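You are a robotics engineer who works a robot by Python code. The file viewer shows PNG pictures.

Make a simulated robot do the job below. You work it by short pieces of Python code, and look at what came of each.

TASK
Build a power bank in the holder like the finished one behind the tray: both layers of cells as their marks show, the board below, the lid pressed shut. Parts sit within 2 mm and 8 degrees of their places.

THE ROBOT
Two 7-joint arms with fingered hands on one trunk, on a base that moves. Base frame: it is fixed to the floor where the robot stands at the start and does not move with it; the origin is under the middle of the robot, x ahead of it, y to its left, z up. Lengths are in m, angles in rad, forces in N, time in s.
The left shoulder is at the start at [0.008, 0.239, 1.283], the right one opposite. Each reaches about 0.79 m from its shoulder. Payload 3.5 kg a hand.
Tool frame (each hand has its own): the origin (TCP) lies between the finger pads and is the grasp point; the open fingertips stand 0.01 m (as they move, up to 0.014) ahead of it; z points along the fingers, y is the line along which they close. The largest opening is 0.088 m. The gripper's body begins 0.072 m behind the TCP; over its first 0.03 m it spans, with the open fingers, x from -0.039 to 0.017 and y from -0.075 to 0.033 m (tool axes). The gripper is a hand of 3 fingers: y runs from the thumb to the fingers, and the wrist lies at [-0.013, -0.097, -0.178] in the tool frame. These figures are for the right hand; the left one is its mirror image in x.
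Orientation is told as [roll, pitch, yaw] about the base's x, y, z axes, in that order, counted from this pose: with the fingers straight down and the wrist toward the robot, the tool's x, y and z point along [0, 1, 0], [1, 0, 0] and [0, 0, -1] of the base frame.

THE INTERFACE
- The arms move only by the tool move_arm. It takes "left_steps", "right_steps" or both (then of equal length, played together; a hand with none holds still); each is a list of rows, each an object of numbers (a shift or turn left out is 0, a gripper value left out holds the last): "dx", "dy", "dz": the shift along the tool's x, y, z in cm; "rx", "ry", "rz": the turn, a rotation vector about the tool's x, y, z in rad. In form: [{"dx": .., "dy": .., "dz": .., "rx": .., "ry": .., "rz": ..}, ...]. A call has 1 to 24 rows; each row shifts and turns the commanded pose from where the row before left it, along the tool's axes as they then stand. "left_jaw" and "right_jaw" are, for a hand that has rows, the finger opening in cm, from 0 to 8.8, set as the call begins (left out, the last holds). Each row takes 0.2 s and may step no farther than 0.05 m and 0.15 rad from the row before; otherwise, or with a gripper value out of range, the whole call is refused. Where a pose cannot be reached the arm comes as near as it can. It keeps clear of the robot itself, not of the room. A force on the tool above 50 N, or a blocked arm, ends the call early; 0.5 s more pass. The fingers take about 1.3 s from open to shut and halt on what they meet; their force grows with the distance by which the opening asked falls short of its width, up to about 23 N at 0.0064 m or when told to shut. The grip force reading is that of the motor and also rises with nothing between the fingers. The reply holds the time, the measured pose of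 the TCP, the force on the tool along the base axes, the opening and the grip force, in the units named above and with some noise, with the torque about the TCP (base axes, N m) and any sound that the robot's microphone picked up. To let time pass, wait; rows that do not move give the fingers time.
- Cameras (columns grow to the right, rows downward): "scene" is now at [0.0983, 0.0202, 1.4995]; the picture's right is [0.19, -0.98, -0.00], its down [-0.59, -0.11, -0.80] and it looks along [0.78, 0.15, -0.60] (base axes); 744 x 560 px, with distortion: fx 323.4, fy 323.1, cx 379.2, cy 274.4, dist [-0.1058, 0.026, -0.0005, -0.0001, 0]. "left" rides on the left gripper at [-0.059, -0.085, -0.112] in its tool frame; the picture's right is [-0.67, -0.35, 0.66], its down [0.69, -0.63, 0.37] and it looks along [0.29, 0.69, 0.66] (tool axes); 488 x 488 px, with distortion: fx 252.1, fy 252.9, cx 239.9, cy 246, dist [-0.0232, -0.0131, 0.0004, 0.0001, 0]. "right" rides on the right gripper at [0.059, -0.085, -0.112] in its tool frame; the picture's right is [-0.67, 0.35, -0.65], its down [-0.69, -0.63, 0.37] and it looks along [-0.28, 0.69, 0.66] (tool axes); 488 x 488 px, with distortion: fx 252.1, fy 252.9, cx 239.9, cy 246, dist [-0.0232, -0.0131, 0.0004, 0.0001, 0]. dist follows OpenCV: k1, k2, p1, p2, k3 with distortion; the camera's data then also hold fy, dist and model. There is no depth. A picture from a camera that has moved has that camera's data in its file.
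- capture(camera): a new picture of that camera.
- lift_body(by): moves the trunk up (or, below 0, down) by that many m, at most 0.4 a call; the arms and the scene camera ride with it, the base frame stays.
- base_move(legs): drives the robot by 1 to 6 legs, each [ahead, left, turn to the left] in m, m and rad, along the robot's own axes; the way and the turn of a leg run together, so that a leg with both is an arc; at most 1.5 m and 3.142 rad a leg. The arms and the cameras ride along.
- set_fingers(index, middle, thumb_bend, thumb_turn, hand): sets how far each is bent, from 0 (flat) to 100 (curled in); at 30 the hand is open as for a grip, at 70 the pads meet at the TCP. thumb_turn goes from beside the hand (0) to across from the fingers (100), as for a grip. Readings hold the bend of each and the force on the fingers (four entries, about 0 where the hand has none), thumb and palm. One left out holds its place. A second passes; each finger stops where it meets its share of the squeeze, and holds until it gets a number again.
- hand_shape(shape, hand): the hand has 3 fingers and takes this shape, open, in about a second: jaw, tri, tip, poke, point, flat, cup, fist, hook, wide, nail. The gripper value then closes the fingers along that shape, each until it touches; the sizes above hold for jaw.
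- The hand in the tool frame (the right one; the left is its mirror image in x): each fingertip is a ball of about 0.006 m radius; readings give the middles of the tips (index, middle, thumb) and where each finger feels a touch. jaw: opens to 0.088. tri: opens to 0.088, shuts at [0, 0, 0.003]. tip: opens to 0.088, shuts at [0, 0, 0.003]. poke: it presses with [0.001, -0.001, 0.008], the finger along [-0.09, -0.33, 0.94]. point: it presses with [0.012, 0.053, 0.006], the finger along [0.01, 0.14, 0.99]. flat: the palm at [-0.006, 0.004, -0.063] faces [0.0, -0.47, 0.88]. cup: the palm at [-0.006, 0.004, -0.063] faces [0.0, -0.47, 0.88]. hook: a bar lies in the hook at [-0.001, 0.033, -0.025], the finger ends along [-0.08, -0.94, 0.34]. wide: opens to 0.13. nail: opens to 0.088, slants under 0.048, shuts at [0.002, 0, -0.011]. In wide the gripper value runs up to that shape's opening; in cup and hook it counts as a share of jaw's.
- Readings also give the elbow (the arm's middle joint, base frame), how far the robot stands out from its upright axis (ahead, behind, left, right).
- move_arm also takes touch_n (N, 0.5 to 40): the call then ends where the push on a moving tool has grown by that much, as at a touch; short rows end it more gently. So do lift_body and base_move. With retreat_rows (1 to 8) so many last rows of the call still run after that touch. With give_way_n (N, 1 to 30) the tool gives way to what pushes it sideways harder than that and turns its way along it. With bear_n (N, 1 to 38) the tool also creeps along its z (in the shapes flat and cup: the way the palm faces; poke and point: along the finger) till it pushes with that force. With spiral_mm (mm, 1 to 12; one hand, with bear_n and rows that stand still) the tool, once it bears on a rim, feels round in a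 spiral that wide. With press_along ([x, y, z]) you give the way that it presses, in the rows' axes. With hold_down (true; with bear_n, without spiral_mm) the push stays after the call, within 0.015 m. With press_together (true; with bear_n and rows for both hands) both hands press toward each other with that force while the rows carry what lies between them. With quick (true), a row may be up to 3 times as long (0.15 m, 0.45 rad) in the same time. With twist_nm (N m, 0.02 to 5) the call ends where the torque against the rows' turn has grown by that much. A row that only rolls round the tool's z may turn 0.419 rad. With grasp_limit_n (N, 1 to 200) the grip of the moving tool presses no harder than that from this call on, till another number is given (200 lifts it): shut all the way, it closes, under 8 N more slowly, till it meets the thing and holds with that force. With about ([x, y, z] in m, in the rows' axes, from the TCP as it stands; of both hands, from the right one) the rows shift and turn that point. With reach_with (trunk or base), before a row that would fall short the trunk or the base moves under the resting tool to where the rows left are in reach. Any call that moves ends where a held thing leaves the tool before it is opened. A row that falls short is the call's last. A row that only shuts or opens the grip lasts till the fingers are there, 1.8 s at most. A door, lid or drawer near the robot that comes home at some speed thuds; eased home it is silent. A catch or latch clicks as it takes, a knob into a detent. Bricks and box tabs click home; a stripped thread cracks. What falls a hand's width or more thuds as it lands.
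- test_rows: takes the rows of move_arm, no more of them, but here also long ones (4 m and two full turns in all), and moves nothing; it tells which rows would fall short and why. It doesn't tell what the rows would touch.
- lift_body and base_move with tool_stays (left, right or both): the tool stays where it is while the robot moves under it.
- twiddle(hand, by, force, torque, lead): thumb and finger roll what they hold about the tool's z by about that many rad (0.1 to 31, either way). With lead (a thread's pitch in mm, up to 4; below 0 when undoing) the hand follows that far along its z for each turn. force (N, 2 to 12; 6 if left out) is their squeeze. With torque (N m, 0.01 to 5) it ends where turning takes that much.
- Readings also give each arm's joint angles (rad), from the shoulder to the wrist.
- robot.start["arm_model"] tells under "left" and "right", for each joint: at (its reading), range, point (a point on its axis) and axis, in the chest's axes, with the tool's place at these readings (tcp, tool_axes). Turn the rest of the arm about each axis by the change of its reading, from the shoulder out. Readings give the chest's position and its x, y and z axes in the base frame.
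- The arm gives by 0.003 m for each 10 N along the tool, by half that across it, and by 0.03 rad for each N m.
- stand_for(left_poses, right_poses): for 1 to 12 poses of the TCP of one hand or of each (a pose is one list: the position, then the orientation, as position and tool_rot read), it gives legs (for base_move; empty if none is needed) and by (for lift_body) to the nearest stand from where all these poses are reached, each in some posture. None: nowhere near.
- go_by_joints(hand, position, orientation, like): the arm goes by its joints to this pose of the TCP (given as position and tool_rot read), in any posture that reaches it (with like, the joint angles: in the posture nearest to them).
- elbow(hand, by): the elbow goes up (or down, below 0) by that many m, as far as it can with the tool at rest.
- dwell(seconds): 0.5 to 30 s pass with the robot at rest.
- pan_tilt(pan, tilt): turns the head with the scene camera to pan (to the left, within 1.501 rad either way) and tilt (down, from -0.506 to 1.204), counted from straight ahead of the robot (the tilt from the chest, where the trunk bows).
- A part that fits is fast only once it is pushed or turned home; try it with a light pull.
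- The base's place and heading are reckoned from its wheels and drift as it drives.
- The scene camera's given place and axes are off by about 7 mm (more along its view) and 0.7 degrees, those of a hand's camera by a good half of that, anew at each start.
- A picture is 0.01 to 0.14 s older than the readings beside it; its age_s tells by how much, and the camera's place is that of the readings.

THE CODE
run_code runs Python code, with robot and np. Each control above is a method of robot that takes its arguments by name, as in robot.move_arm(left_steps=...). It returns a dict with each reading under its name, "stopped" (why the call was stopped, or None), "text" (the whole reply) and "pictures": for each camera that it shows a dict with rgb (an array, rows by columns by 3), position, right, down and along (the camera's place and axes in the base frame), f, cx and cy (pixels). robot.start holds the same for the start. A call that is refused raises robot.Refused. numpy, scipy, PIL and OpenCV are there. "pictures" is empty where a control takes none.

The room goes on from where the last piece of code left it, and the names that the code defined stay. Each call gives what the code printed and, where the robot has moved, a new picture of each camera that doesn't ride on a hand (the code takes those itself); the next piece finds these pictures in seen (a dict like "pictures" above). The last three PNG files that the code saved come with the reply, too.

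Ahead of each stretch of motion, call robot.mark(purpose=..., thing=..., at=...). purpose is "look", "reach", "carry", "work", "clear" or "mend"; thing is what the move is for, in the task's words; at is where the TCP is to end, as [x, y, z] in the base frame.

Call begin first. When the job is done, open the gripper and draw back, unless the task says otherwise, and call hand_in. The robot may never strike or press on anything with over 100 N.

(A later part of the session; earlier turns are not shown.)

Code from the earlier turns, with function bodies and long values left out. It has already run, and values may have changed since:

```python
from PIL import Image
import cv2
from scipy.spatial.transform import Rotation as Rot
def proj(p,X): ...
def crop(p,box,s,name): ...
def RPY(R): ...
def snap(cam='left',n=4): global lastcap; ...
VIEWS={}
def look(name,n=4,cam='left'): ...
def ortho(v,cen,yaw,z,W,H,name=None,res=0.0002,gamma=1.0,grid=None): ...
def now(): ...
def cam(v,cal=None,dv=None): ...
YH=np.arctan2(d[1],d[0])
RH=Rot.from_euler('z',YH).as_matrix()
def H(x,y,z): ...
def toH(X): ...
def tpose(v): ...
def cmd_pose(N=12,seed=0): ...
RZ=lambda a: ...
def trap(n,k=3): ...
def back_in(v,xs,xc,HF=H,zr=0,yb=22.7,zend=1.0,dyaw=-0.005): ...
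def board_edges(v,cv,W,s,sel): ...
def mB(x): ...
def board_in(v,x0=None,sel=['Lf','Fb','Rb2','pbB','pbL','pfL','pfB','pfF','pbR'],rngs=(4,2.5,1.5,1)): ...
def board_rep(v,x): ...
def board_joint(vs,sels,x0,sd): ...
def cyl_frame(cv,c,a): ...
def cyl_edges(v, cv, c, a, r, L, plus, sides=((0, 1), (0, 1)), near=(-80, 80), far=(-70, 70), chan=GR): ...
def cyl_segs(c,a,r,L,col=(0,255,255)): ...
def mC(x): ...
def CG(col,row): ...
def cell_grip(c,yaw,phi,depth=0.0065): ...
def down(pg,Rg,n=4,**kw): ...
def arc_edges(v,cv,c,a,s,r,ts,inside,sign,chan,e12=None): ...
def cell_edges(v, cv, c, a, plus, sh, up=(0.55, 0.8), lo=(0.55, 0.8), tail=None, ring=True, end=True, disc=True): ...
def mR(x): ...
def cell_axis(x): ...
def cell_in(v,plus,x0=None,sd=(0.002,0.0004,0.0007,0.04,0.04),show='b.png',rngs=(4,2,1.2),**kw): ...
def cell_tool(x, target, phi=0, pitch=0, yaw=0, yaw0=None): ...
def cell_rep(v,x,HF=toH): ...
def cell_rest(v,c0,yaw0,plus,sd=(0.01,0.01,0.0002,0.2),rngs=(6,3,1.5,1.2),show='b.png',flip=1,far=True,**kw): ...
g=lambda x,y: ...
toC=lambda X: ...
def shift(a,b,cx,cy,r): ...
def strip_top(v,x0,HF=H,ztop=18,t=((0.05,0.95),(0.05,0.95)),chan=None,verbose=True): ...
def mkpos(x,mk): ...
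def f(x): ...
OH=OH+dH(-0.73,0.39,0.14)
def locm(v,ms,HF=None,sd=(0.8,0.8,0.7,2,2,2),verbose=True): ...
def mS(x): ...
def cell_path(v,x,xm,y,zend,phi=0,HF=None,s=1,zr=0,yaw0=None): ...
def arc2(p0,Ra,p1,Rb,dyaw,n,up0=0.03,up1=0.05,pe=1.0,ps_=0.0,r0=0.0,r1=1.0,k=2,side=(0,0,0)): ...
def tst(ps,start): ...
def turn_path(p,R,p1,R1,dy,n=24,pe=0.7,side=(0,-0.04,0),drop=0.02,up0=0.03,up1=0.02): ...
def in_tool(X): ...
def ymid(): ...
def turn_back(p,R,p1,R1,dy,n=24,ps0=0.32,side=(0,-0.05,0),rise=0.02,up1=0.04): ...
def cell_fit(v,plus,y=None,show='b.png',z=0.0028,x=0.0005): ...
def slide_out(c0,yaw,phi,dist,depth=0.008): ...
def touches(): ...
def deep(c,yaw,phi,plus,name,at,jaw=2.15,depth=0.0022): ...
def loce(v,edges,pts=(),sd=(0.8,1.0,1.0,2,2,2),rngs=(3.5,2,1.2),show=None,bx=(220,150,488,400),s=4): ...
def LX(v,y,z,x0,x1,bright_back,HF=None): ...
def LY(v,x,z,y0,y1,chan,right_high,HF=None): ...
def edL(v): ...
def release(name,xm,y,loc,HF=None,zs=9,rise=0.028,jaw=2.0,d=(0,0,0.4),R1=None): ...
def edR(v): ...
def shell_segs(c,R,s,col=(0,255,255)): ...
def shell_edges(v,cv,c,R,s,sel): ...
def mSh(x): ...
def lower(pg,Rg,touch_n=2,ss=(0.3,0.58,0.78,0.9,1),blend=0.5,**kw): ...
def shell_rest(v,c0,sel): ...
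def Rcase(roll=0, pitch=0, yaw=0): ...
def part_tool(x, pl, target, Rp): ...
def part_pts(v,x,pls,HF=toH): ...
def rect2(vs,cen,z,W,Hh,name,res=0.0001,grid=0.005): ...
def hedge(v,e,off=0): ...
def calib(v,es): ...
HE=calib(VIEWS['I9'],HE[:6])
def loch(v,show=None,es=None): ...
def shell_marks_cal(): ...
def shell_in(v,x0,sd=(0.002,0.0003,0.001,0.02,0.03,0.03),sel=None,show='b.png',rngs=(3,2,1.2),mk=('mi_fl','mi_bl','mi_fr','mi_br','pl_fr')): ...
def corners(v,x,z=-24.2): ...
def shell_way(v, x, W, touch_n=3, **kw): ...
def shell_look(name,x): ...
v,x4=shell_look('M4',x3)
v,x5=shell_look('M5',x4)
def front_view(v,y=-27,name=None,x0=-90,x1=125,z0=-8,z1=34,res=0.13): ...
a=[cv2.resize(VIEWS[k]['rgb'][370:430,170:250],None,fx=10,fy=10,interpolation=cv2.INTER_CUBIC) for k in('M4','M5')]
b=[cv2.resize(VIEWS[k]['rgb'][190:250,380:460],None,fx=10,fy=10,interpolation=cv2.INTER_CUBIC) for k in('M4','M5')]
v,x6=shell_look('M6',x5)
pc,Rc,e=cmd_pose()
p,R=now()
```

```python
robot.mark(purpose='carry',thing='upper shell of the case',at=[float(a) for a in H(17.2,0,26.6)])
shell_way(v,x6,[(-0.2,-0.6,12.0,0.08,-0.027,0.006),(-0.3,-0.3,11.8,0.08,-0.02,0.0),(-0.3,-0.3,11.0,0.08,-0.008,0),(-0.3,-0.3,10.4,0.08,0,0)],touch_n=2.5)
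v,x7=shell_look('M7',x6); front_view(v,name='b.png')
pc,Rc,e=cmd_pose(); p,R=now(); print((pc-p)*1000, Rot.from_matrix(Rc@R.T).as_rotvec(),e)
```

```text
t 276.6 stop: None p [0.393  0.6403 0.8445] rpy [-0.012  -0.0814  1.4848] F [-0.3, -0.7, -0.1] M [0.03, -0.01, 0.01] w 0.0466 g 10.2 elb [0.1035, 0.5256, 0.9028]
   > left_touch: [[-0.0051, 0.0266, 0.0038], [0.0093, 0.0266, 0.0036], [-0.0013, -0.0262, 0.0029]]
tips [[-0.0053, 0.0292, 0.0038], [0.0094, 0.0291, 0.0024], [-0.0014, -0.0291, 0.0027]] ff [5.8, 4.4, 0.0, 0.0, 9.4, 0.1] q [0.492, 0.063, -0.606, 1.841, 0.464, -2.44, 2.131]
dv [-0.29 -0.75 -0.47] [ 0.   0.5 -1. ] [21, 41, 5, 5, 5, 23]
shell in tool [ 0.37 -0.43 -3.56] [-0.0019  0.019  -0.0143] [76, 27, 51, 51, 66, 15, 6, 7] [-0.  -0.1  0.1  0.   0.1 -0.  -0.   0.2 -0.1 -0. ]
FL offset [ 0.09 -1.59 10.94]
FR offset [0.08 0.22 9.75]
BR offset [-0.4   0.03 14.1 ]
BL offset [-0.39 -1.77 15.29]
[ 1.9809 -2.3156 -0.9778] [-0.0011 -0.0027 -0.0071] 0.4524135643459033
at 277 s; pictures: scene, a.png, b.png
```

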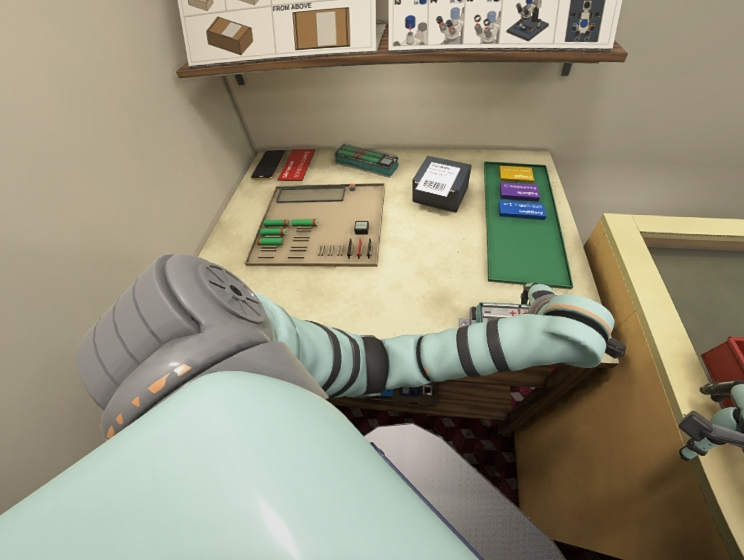

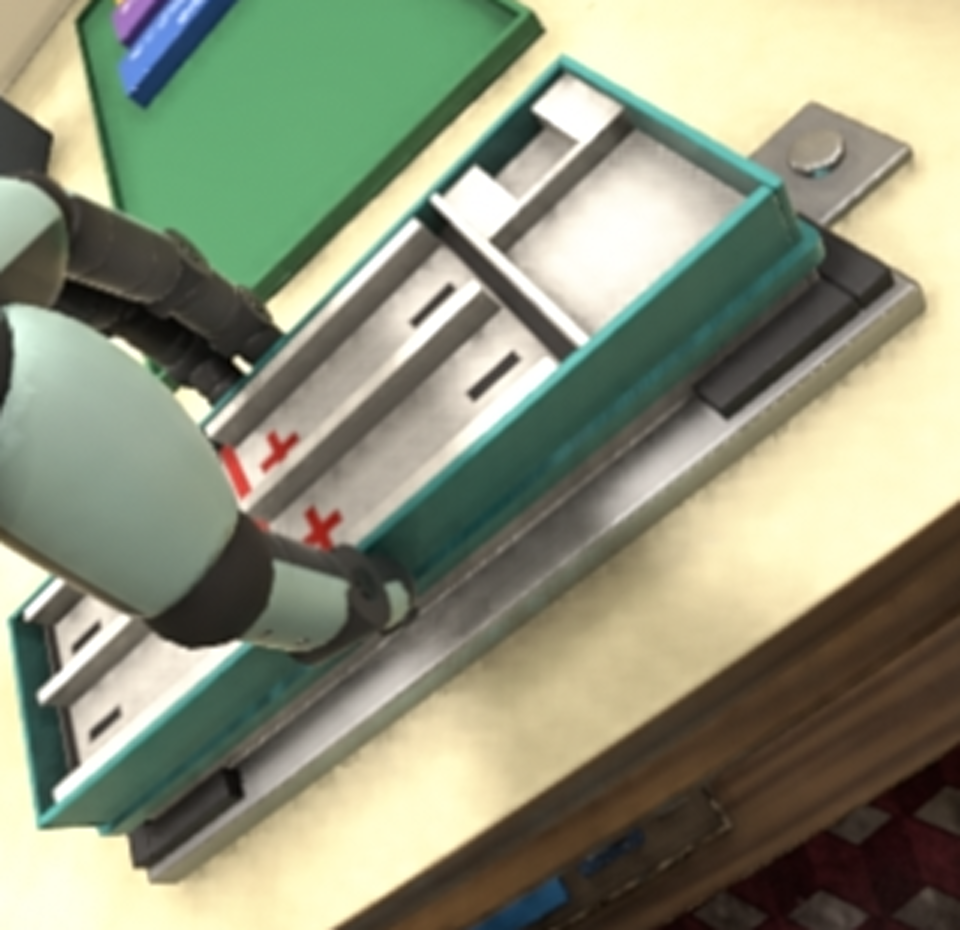

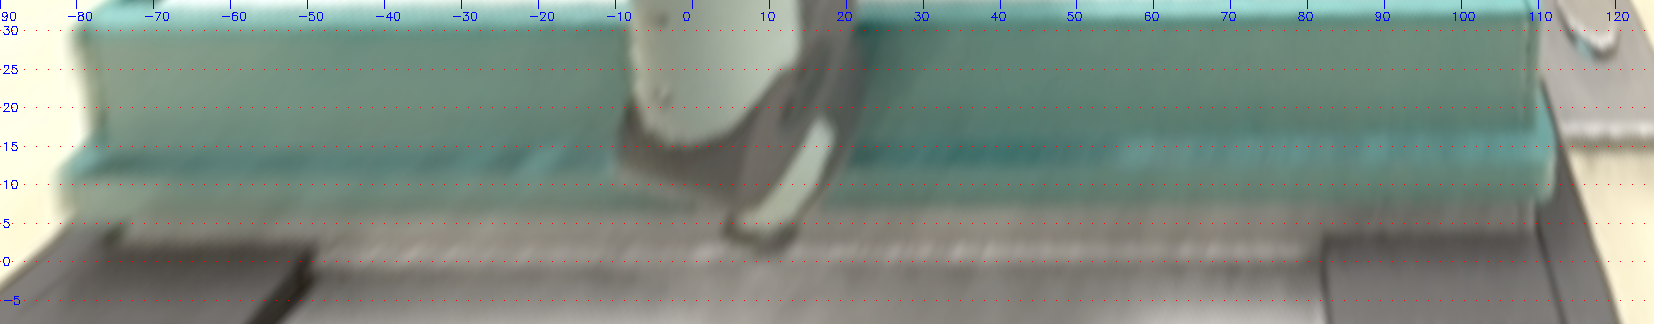

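```python
shell_way(v,x7,[(0,-0.3,10.4,0.082,-0.006,0.0),(0,-0.3,10.2,0.082,-0.003,-0.001),(0,-0.3,9.3,0.078,0,-0.001),(0,-0.3,8.3,0.07,0,-0.001)],touch_n=2.0)
v,x8=shell_look('M8',x7); front_view(v,name='b.png')
pc,Rc,e=cmd_pose(); p,R=now(); print((pc-p)*1000, Rot.from_matrix(Rc@R.T).as_rotvec(),e)
```

```text
t 278.0 stop: stopped in row 4 (left hand): the force on the tool changed by as much as was asked; the commanded pose now lies on the row's line, as far along as the tool got p [0.3933 0.6405 0.8426] rpy [-0.0164 -0.0788  1.4734] F [-0.4, 1.3, 0.0] M [0.05, 0.0, -0.01] w 0.0466 g 10.0 elb [0.1061, 0.5306, 0.9022]
   > left_touch: [[-0.0053, 0.026, 0.0043], [0.0095, 0.0263, 0.0029], [-0.001, -0.0267, 0.003]]
   > stopped in row 4 (left hand): the force on the tool changed by as much as was asked; the commanded pose now lies on the row's line, as far along as the tool got
tips [[-0.0053, 0.0292, 0.0038], [0.0094, 0.0291, 0.0024], [-0.0014, -0.0291, 0.0027]] ff [5.7, 4.5, 0.0, 0.0, 9.6, 0.0] q [0.49, 0.07, -0.607, 1.845, 0.468, -2.428, 2.122]
dv [-0.21 -0.67  0.77] [-0.1 -0.   0.3] [21, 41, 5, 5, 5, 23]
shell in tool [ 0.05 -0.37 -3.62] [-0.004   0.0465 -0.019 ] [75, 28, 50, 51, 65, 22, 6, 7] [ 0.  -0.2 -0.   0.1  0.1 -0.1 -0.   0.2 -0.1  0.1]
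FL offset [ 0.15 -0.94 12.4 ]
FR offset [0.07 0.2  7.14]
BR offset [-0.13  0.02 11.47]
BL offset [-0.05 -1.12 16.73]
[ 1.9139 -2.0575  0.7636] [-0.0027 -0.007  -0.0056] 0.4051208027289468
at 278 s; pictures: scene, a.png, b.png
```

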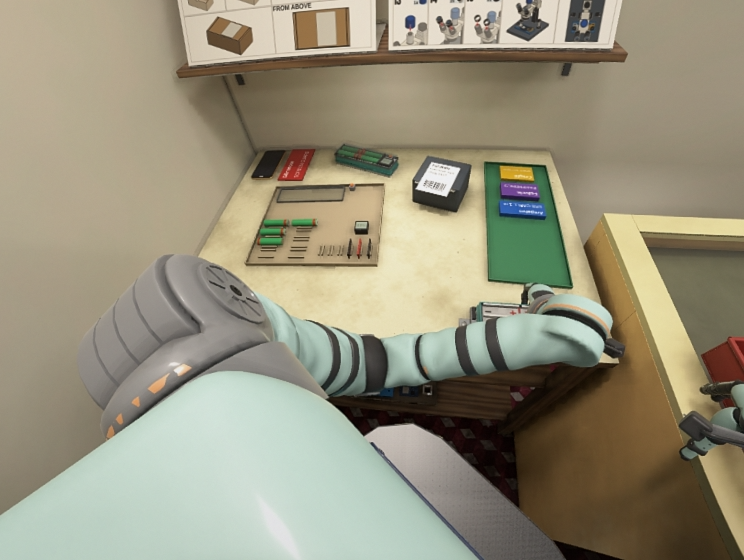

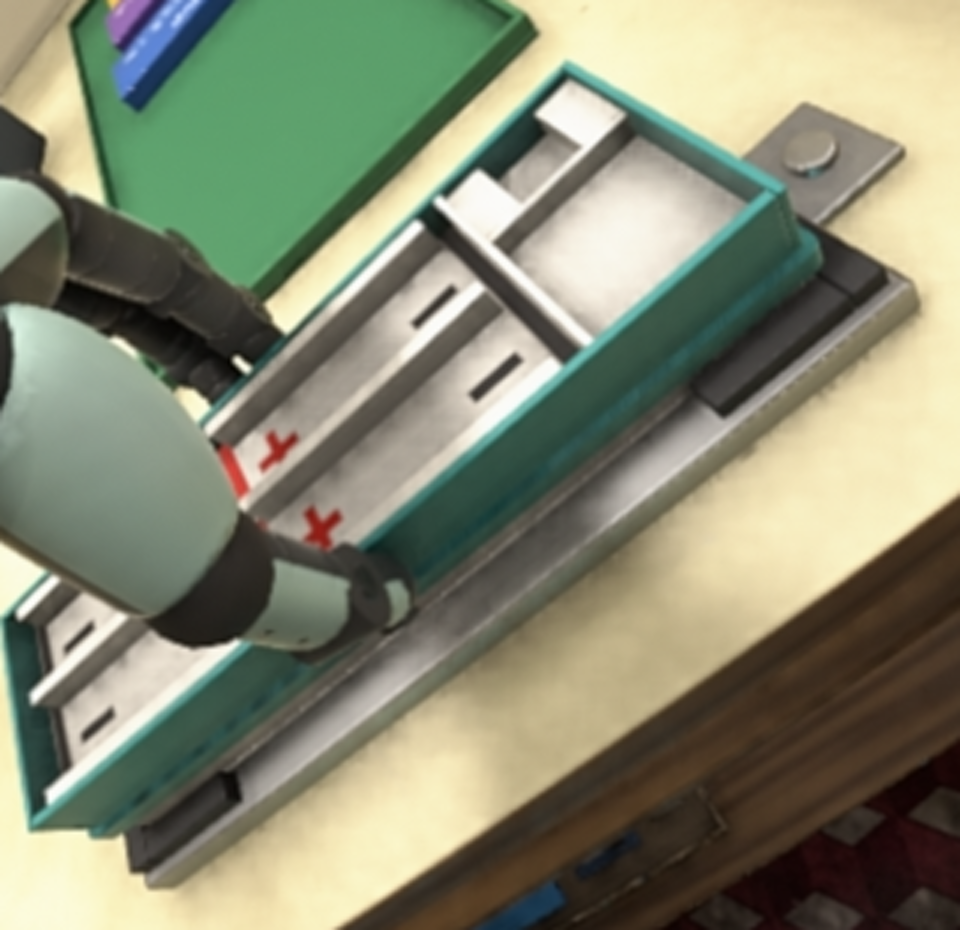

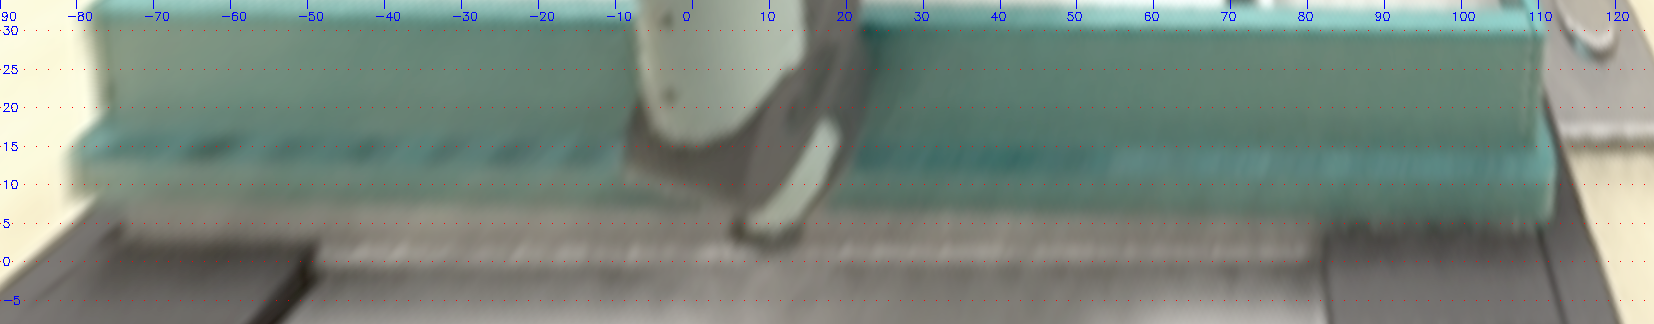

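```python
shell_way(v,x8,[(0,0.35,9.7,0.078,-0.028,-0.001),(0,0.4,9.5,0.074,-0.026,-0.002),(0,0.4,8.9,0.064,-0.017,-0.002),(0,0.35,8.2,0.052,-0.008,-0.001),(0,0.3,7.6,0.04,0,-0.001)],touch_n=2.5)
v,x9=shell_look('M9',x8); front_view(v,name='b.png')
pc,Rc,e=cmd_pose(); p,R=now(); print((pc-p)*1000, Rot.from_matrix(Rc@R.T).as_rotvec(),e)
```

```text
t 279.4 stop: stopped in row 4 (left hand): the force on the tool changed by as much as was asked; the commanded pose now lies on the row's line, as far along as the tool got p [0.3939 0.6405 0.842 ] rpy [-0.0314 -0.0612  1.4649] F [0.8, -0.7, 0.3] M [0.07, 0.02, -0.04] w 0.0466 g 9.9 elb [0.1022, 0.532, 0.8992]
   > left_touch: [[-0.0045, 0.0259, 0.0037], [0.0097, 0.0249, 0.0013], [-0.0012, -0.0271, 0.0033]]
   > stopped in row 4 (left hand): the force on the tool changed by as much as was asked; the commanded pose now lies on the row's line, as far along as the tool got
tips [[-0.0056, 0.0286, 0.003], [0.0097, 0.0296, 0.002], [-0.001, -0.0311, 0.0034]] ff [6.1, 4.1, 0.0, 0.0, 10.0, 0.0] q [0.489, 0.077, -0.595, 1.854, 0.482, -2.41, 2.108]
dv [-0.94  0.22  1.35] [-0.1 -0.3  1.7] [22, 40, 4, 5, 5, 23]
shell in tool [ 0.12 -0.77 -3.75] [-0.0117  0.071  -0.0201] [75, 28, 50, 50, 64, 46, 6, 7] [-0.  -0.1 -0.   0.   0.1 -0.   0.2  0.  -0.1  0.3]
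FL offset [-0.42 -0.09 13.6 ]
FR offset [-0.55  0.03  6.6 ]
BR offset [-0.44 -0.11 10.41]
BL offset [-0.31 -0.23 17.41]
[ 1.1671 -0.9642  1.5495] [-0.0056 -0.0009 -0.0006] 0.4072577754051558
at 279 s; pictures: scene, a.png, b.png
```

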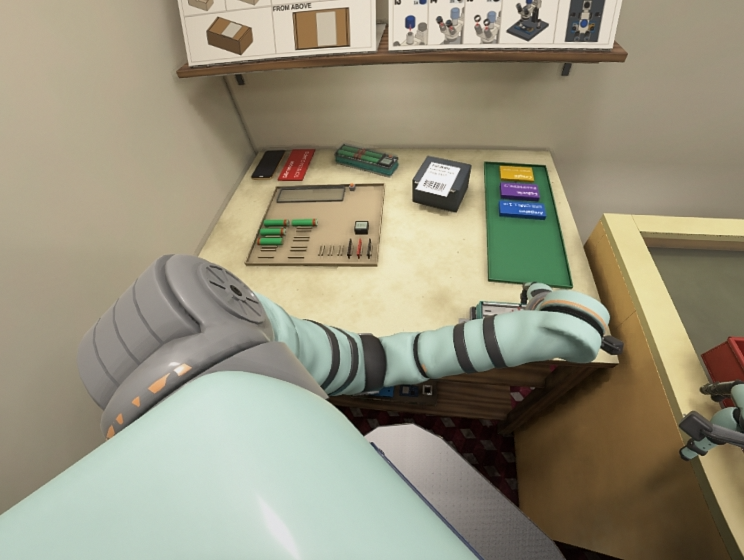

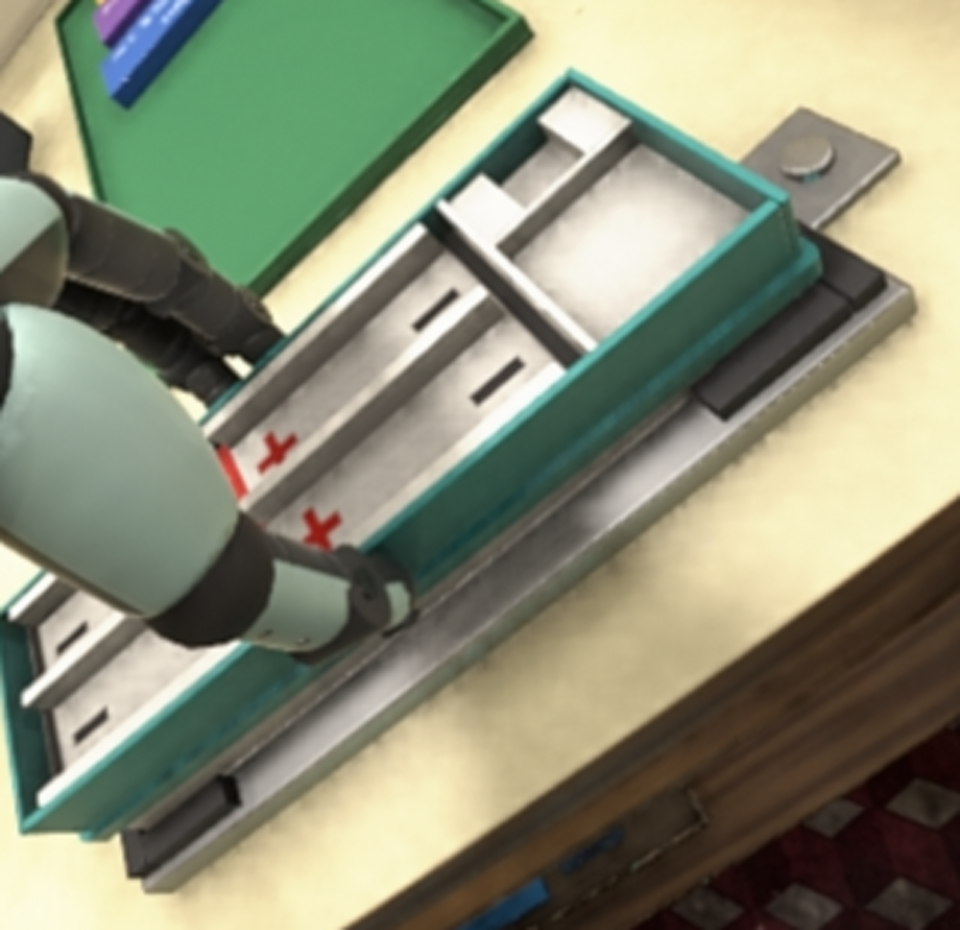

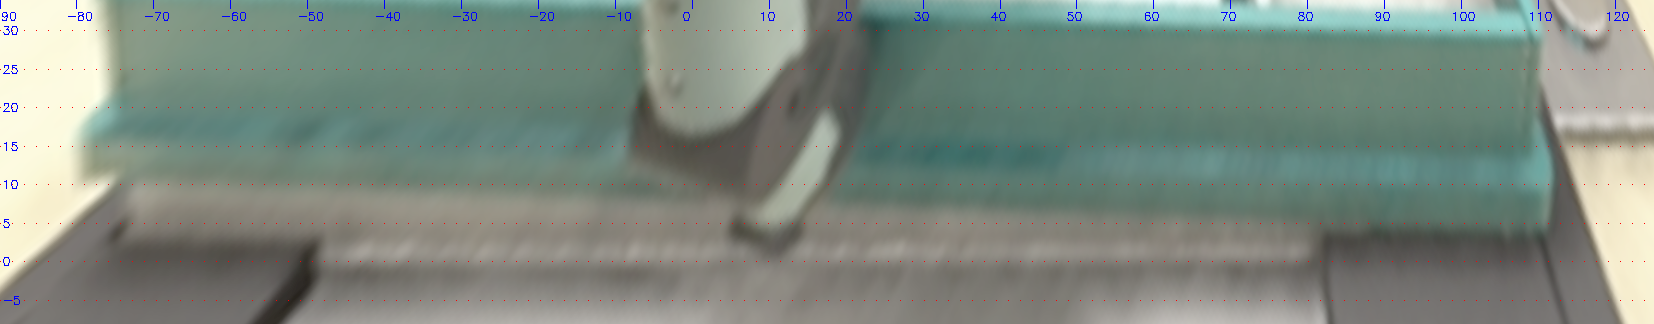

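```python
r=robot.dwell(seconds=1.0); print(r['left_wrist_force'],r['left_moment']); print([l for l in r['text'].split('\n') if 'mean' in l])
v=look('M9b',10); loch(v); x9=shell_in(v,x9,show='b.png'); corners(v,x9)
crop(v,(140,310,240,440),8,'a.png'); crop(v,(370,170,470,260),9,'c.png')
```

```text
[0.3, 0.4, 1.5] [0.04, 0.05, 0.05]
['left_mean force: [0.89, 0.15, 1.25]', 'right_mean force: [-0.07, -0.19, 0.07]']
dv [-0.11  1.23  0.84] [ 0.1 -0.2  0.4] [22, 40, 5, 5, 5, 23]
shell in tool [ 0.23 -0.57 -3.84] [-0.0104  0.073  -0.0201] [75, 28, 50, 50, 64, 59, 6, 7] [-0.1 -0.   0.1 -0.   0.1 -0.   0.2  0.  -0.1  0.2]
FL offset [-0.45  0.59 14.48]
FR offset [-0.62 -0.32  6.54]
BR offset [-0.22 -0.43  9.85]
BL offset [-0.05  0.48 17.8 ]
at 280 s; pictures: scene, b.png, a.png, c.png
```

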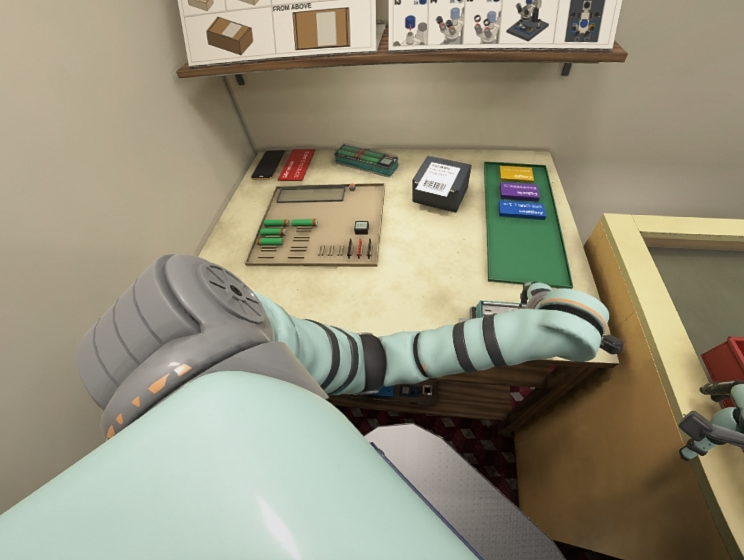

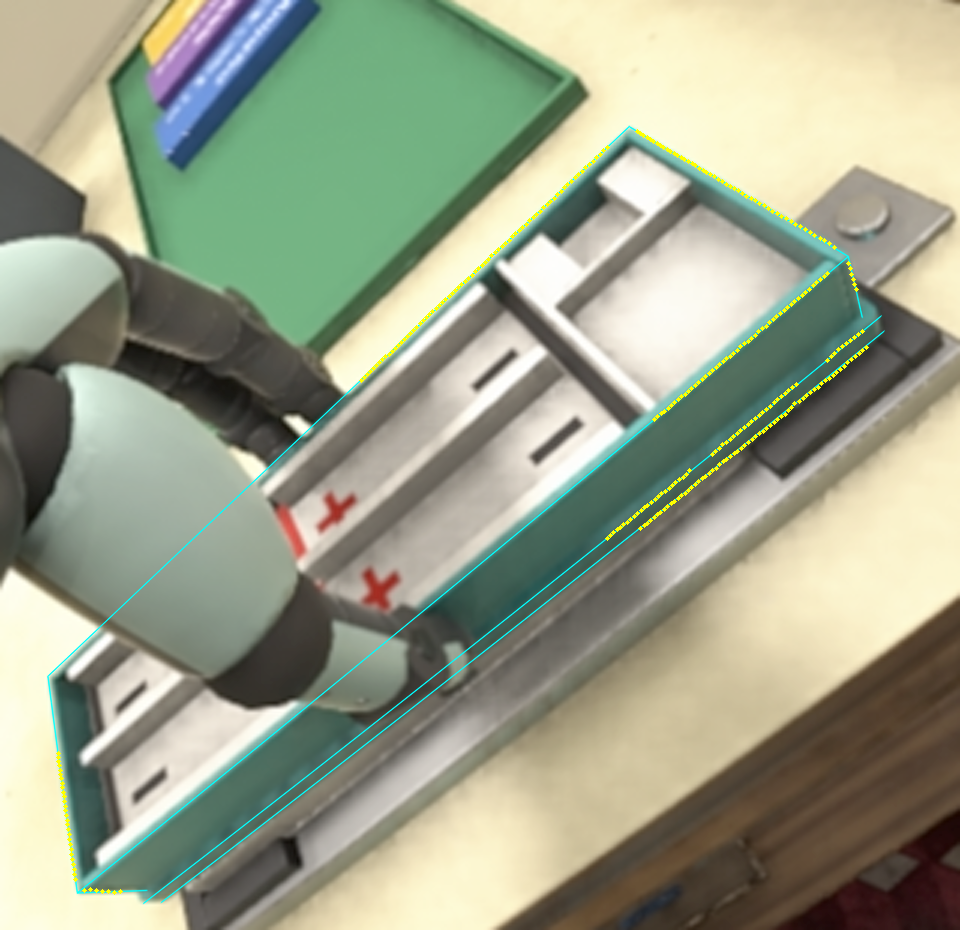

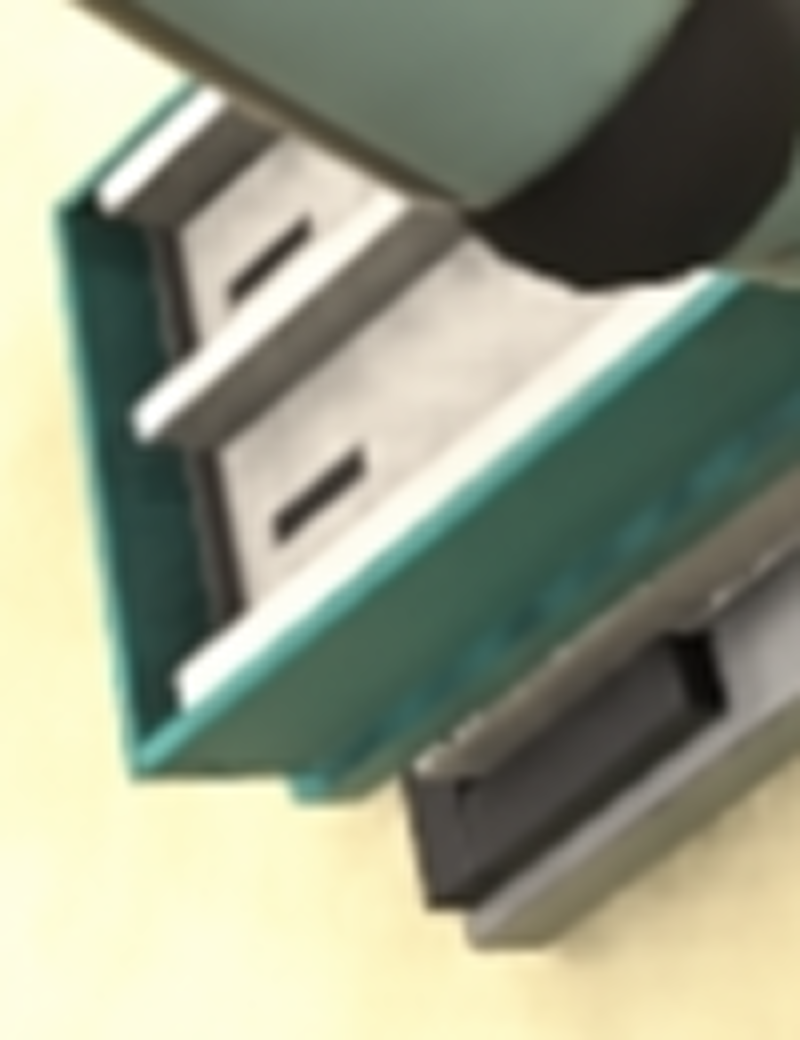

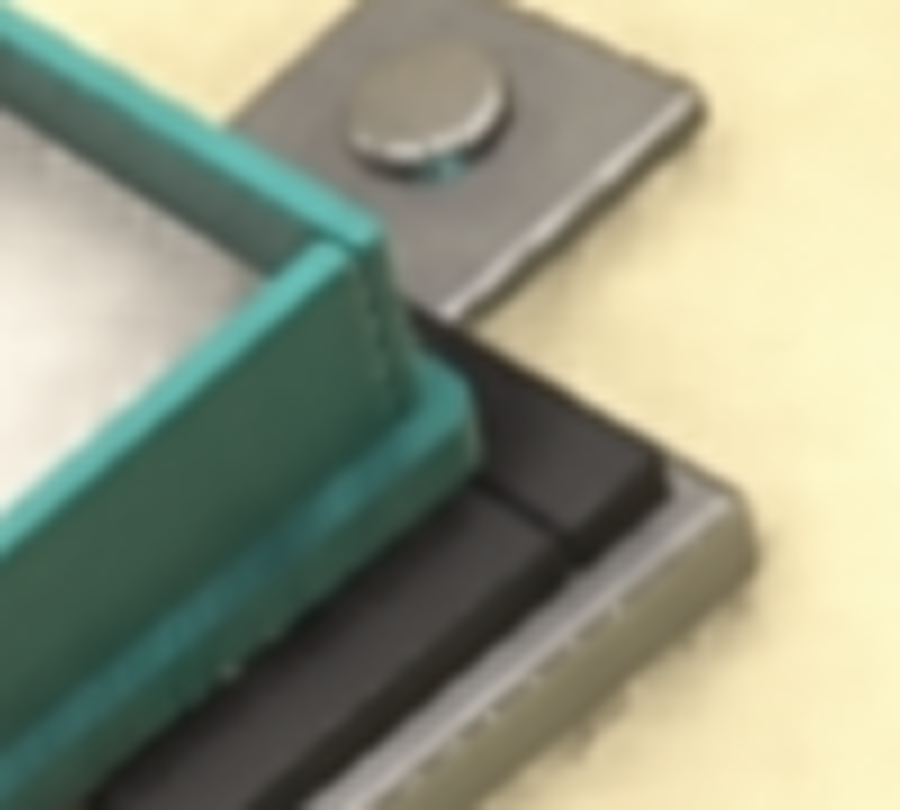

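```python
ims=[]
for k in ['I8','I9','I10','I11','J6','K1','K2','K3','K4','K5','K6','M1','M3','M4']:
    w=VIEWS[k]; p,R=tpose(w); print(k,toH(p).round(0),RPY(R),'dv' in w, toH(w['position']).round(0))
```

```text
I8 [-517.  155.   16.] [ 0.0018  0.0185 -1.6054] False [-581.  236.  130.]
I9 [33. 10. 35.] [0.0212 0.005  1.507 ] True [ 97. -73. 147.]
I10 [35. 12. 20.] [ 0.0011 -0.0011  1.4967] True [ 95. -75. 133.]
I11 [34. 13. 46.] [ 0.0009 -0.0006  1.497 ] True [ 96. -74. 159.]
J6 [-36. -11.  51.] [ 0.0075 -0.1249  1.4872] False [  24. -111.  151.]
K1 [-481.  189.   22.] [-0.0023 -0.0042  1.5317] False [-418.  104.  134.]
K2 [-444.  191.    8.] [0.0023 0.0057 1.5404] False [-380.  108.  121.]
K3 [-444.  188.   14.] [-0.0001  0.0026  1.5736] False [-378.  107.  127.]
K4 [ 38. -13.  40.] [ 0.0071 -0.2631  1.4877] True [  99. -126.  126.]
K5 [ 37. -12.  24.] [ 0.0426 -0.2703  1.4822] True [ 101. -124.  108.]
K6 [ 36. -13.  59.] [-0.0037 -0.1038  1.4922] False [  96. -110.  162.]
M1 [-496.  301.   29.] [-0.0062  0.0021  1.5324] False [-434.  217.  143.]
M3 [18.  1. 50.] [ 0.0016 -0.0839  1.48  ] True [ 78. -95. 154.]
M4 [15. -0. 34.] [ 0.0261 -0.0859  1.491 ] True [ 79. -95. 136.]
at 280 s; pictures: none, as the robot has not moved
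```

```python
ims=[]
for k in ['I11','K6','J6']:
    w=VIEWS[k]
    if 'dv' not in w:
        try: loch(w)
        except Exception as e: print(k,e)
    im=ortho(w,H(17.2,0,0)[:2],YH,H(0,0,17.8)[2],0.2,0.07,res=0.000125,gamma=0.7,grid=0.01)
    for yy in(-23.5,23.5): im[int((im.shape[0]-1)/2-yy/0.125),::6]=(0,0,255)
    ims.append(im)
Image.fromarray(np.vstack(ims)).save('a.png')
```

```text
dv [-0.97 -0.69 -0.19] [-0.1  0.2  0.6] [18, 33, 4, 4, 4, 18]
dv [-0.56 -1.56  2.68] [-0.4 -0.3  0.4] [23, 8, 6, 4, 4, 0]
at 280 s; pictures: a.png
```

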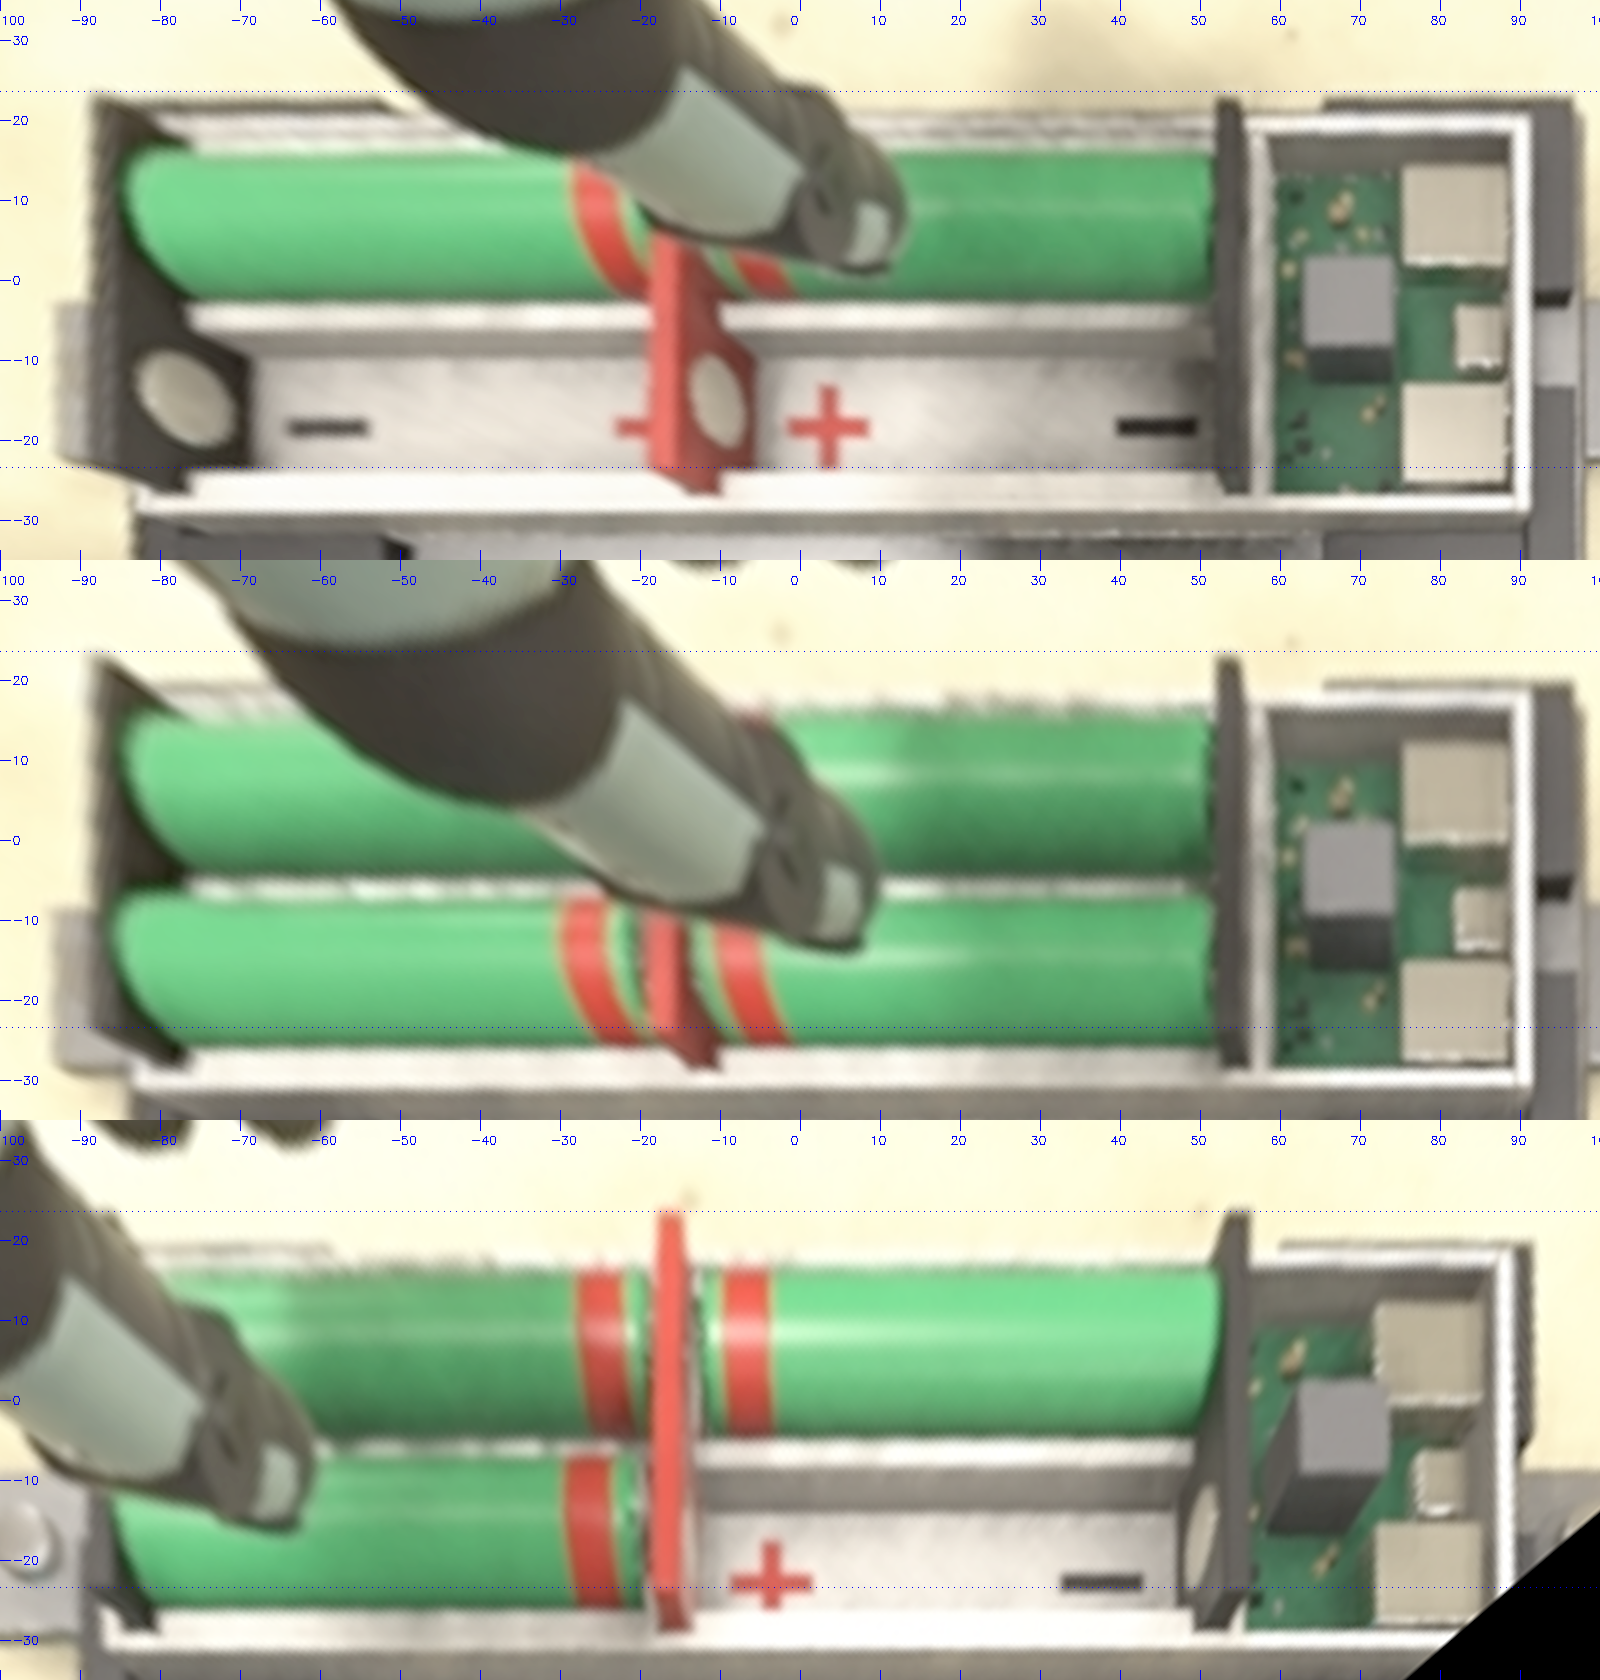

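```python
print(lastcap.keys()); print(lastcap['text'][:1500])
for k in ['M5','M6','M7','M8','M9','M9b']:
    w=VIEWS[k]; print(k,toH(w['tp']).round(2),RPY(w['tR']),toH(tpose(w)[0]).round(2))
print(HE)
```

```text
dict_keys(['stopped', 'text', 'taken', 'pictures'])
taken
M5 [18.54 -2.59 33.02] [ 0.0172 -0.079   1.4907] [17.95 -2.25 34.69]
M6 [18.54 -2.59 33.02] [ 0.0172 -0.079   1.4907] [17.95 -2.25 34.68]
M7 [17.92 -1.32 33.6 ] [-0.012  -0.0814  1.4848] [17.63 -2.07 33.12]
M8 [18.23 -1.13 31.7 ] [-0.0164 -0.0788  1.4734] [18.03 -1.8  32.47]
M9 [18.89 -1.09 31.08] [-0.0314 -0.0612  1.4649] [17.94 -0.87 32.43]
M9b [18.35 -1.93 31.66] [-0.0287 -0.0528  1.4607] [18.25 -0.7  32.5 ]
[('x', np.float64(-33.9), -2, -78, -50, False), ('x', np.float64(-33.43), -2, 84, 114, False), ('y', np.float64(81.44), 3, -32.5, -27.5, False), ('y', np.float64(-48.25), -2, -32.5, -27.5, True), ('y', np.float64(-83.33), 3, -32.5, -27, False), ('y', np.float64(118.91), -2, -34, -15, True)]
at 280 s; pictures: none, as the robot has not moved
```

```python
shell_way(v,x9,[(0,0.1,11.3,0.072,-0.04,-0.004),(0.1,0.3,11.4,0.085,-0.02,-0.002),(0.2,0.8,11.2,0.09,-0.003,0),(0.2,1.2,11.0,0.088,0.003,0)],touch_n=4)
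v,x10=shell_look('M10',x9); front_view(v,name='b.png')
pc,Rc,e=cmd_pose(); p,R=now(); print((pc-p)*1000, Rot.from_matrix(Rc@R.T).as_rotvec(),e, toH(tpose(v)[0]).round(2),toH(pc).round(2))
```

```text
t 281.7 stop: None p [0.3933 0.6419 0.8423] rpy [-0.0766 -0.0801  1.4688] F [-0.2, -1.1, -0.4] M [-0.02, 0.02, 0.08] w 0.0463 g 10.0 elb [0.0908, 0.5378, 0.8983]
   > left_touch: [[-0.005, 0.0263, 0.0028], [0.0096, 0.025, 0.0024], [-0.0006, -0.0259, 0.003]]
tips [[-0.0056, 0.0286, 0.003], [0.0099, 0.0292, 0.0033], [-0.0005, -0.0299, 0.0032]] ff [5.8, 3.6, 0.1, 0.1, 10.1, 0.1] q [0.476, 0.112, -0.618, 1.887, 0.461, -2.356, 2.121]
dv [-0.63 -0.48  1.2 ] [-0.1  0.4  0.2] [23, 39, 5, 5, 5, 23]
shell in tool [ 0.57 -0.54 -3.57] [-0.      0.0622 -0.015 ] [75, 28, 50, 50, 64, 12, 7, 7] [-0.   0.   0.  -0.  -0.   0.   0.1  0.  -0.  -0. ]
FL offset [-0.3   1.55  8.44]
FR offset [-0.33  0.43 11.23]
BR offset [-0.07  0.27 15.37]
BL offset [-0.05  1.39 12.58]
[ 1.1838 -1.8582  2.3324] [ 0.0019 -0.0011  0.0009] 0.32432373542494597 [17.49 -0.2  32.56] [19.45 -1.48 33.69]
at 282 s; pictures: scene, a.png, b.png
```

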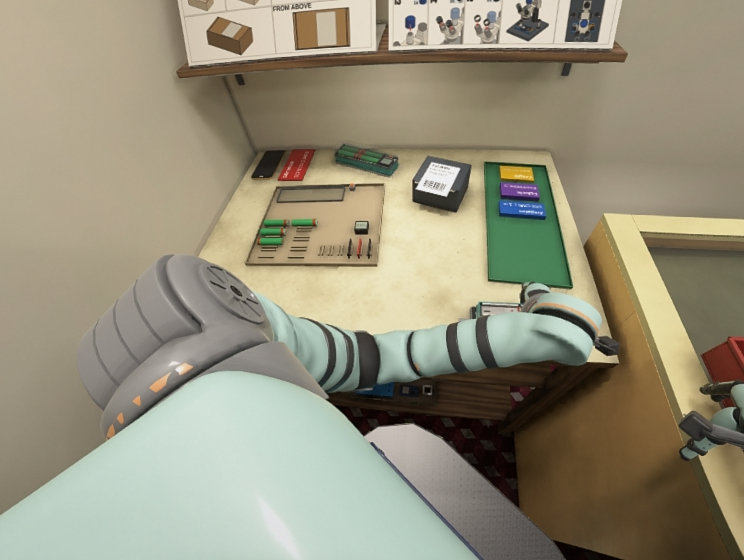

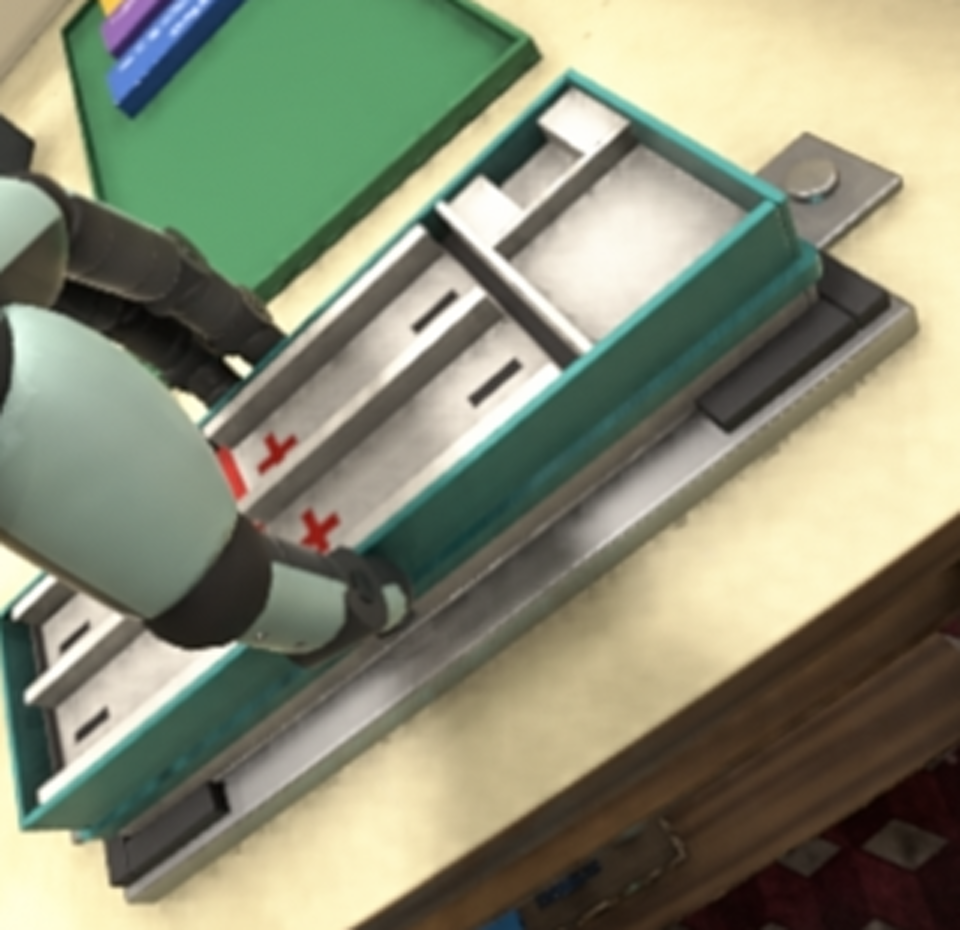

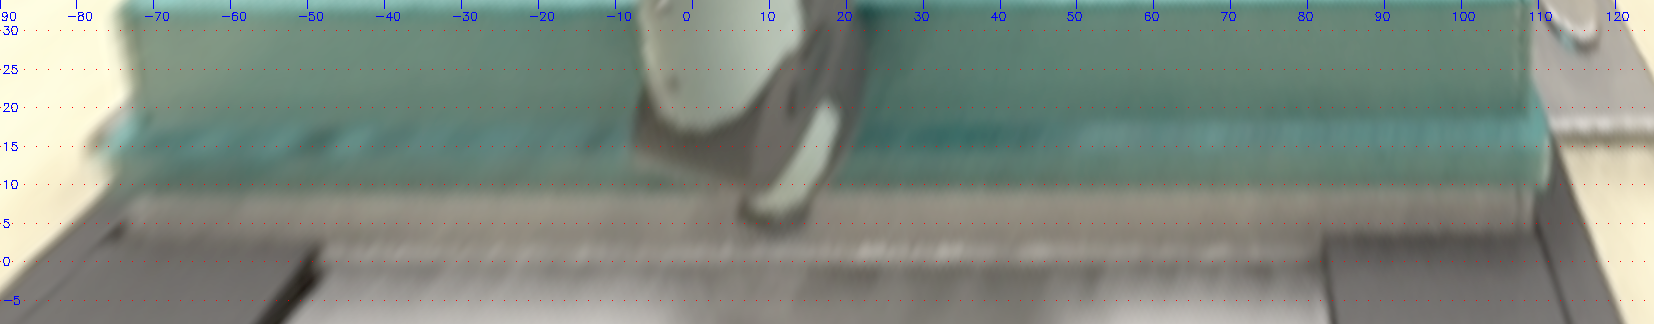

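```python
shell_way(v,x10,[(0,1.0,9.9,0.06,0.012,-0.006),(0.1,0.9,10.0,0.04,0.008,-0.005),(0.2,0.5,10.0,0.028,0.005,-0.003),(0.3,-0.1,9.9,0.025,0.003,-0.001)],touch_n=3)
v,x11=shell_look('M11',x10); front_view(v,name='b.png')
pc,Rc,e=cmd_pose(); p,R=now(); print((pc-p)*1000, Rot.from_matrix(Rc@R.T).as_rotvec(),e, toH(tpose(v)[0]).round(2),toH(pc).round(2))
```

```text
t 282.7 stop: None p [0.3936 0.6417 0.8419] rpy [-0.0693 -0.0268  1.4718] F [-0.1, -0.3, -0.3] M [-0.01, 0.03, 0.05] w 0.0464 g 10.1 elb [0.0983, 0.5329, 0.8998]
   > left_touch: [[-0.0044, 0.0264, 0.0027], [0.0094, 0.026, 0.0028], [0.0, -0.0267, 0.0026]]
tips [[-0.0056, 0.0286, 0.003], [0.0099, 0.0292, 0.0033], [-0.0005, -0.0299, 0.0032]] ff [6.1, 3.7, 0.0, 0.0, 9.8, 0.0] q [0.476, 0.084, -0.571, 1.874, 0.501, -2.377, 2.1]
dv [-0.51 -0.2   0.75] [-0.1 -0.1  1.3] [22, 39, 6, 5, 5, 23]
shell in tool [ 0.88 -0.44 -3.52] [ 0.0019  0.0359 -0.0068] [75, 27, 50, 51, 65, 79, 7, 7] [-0.  -0.1 -0.1  0.1 -0.1  0.1  0.2  0.   0.  -0. ]
FL offset [0.3  0.89 7.25]
FR offset [ 0.18 -0.93 13.48]
BR offset [ 0.65 -0.95 14.76]
BL offset [0.77 0.88 8.53]
[ 1.6752 -1.3947  1.4592] [0.0023 0.0025 0.0035] 0.3433813739327102 [17.99 -0.1  31.75] [20.28 -1.15 32.46]
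at 283 s; pictures: scene, a.png, b.png
```

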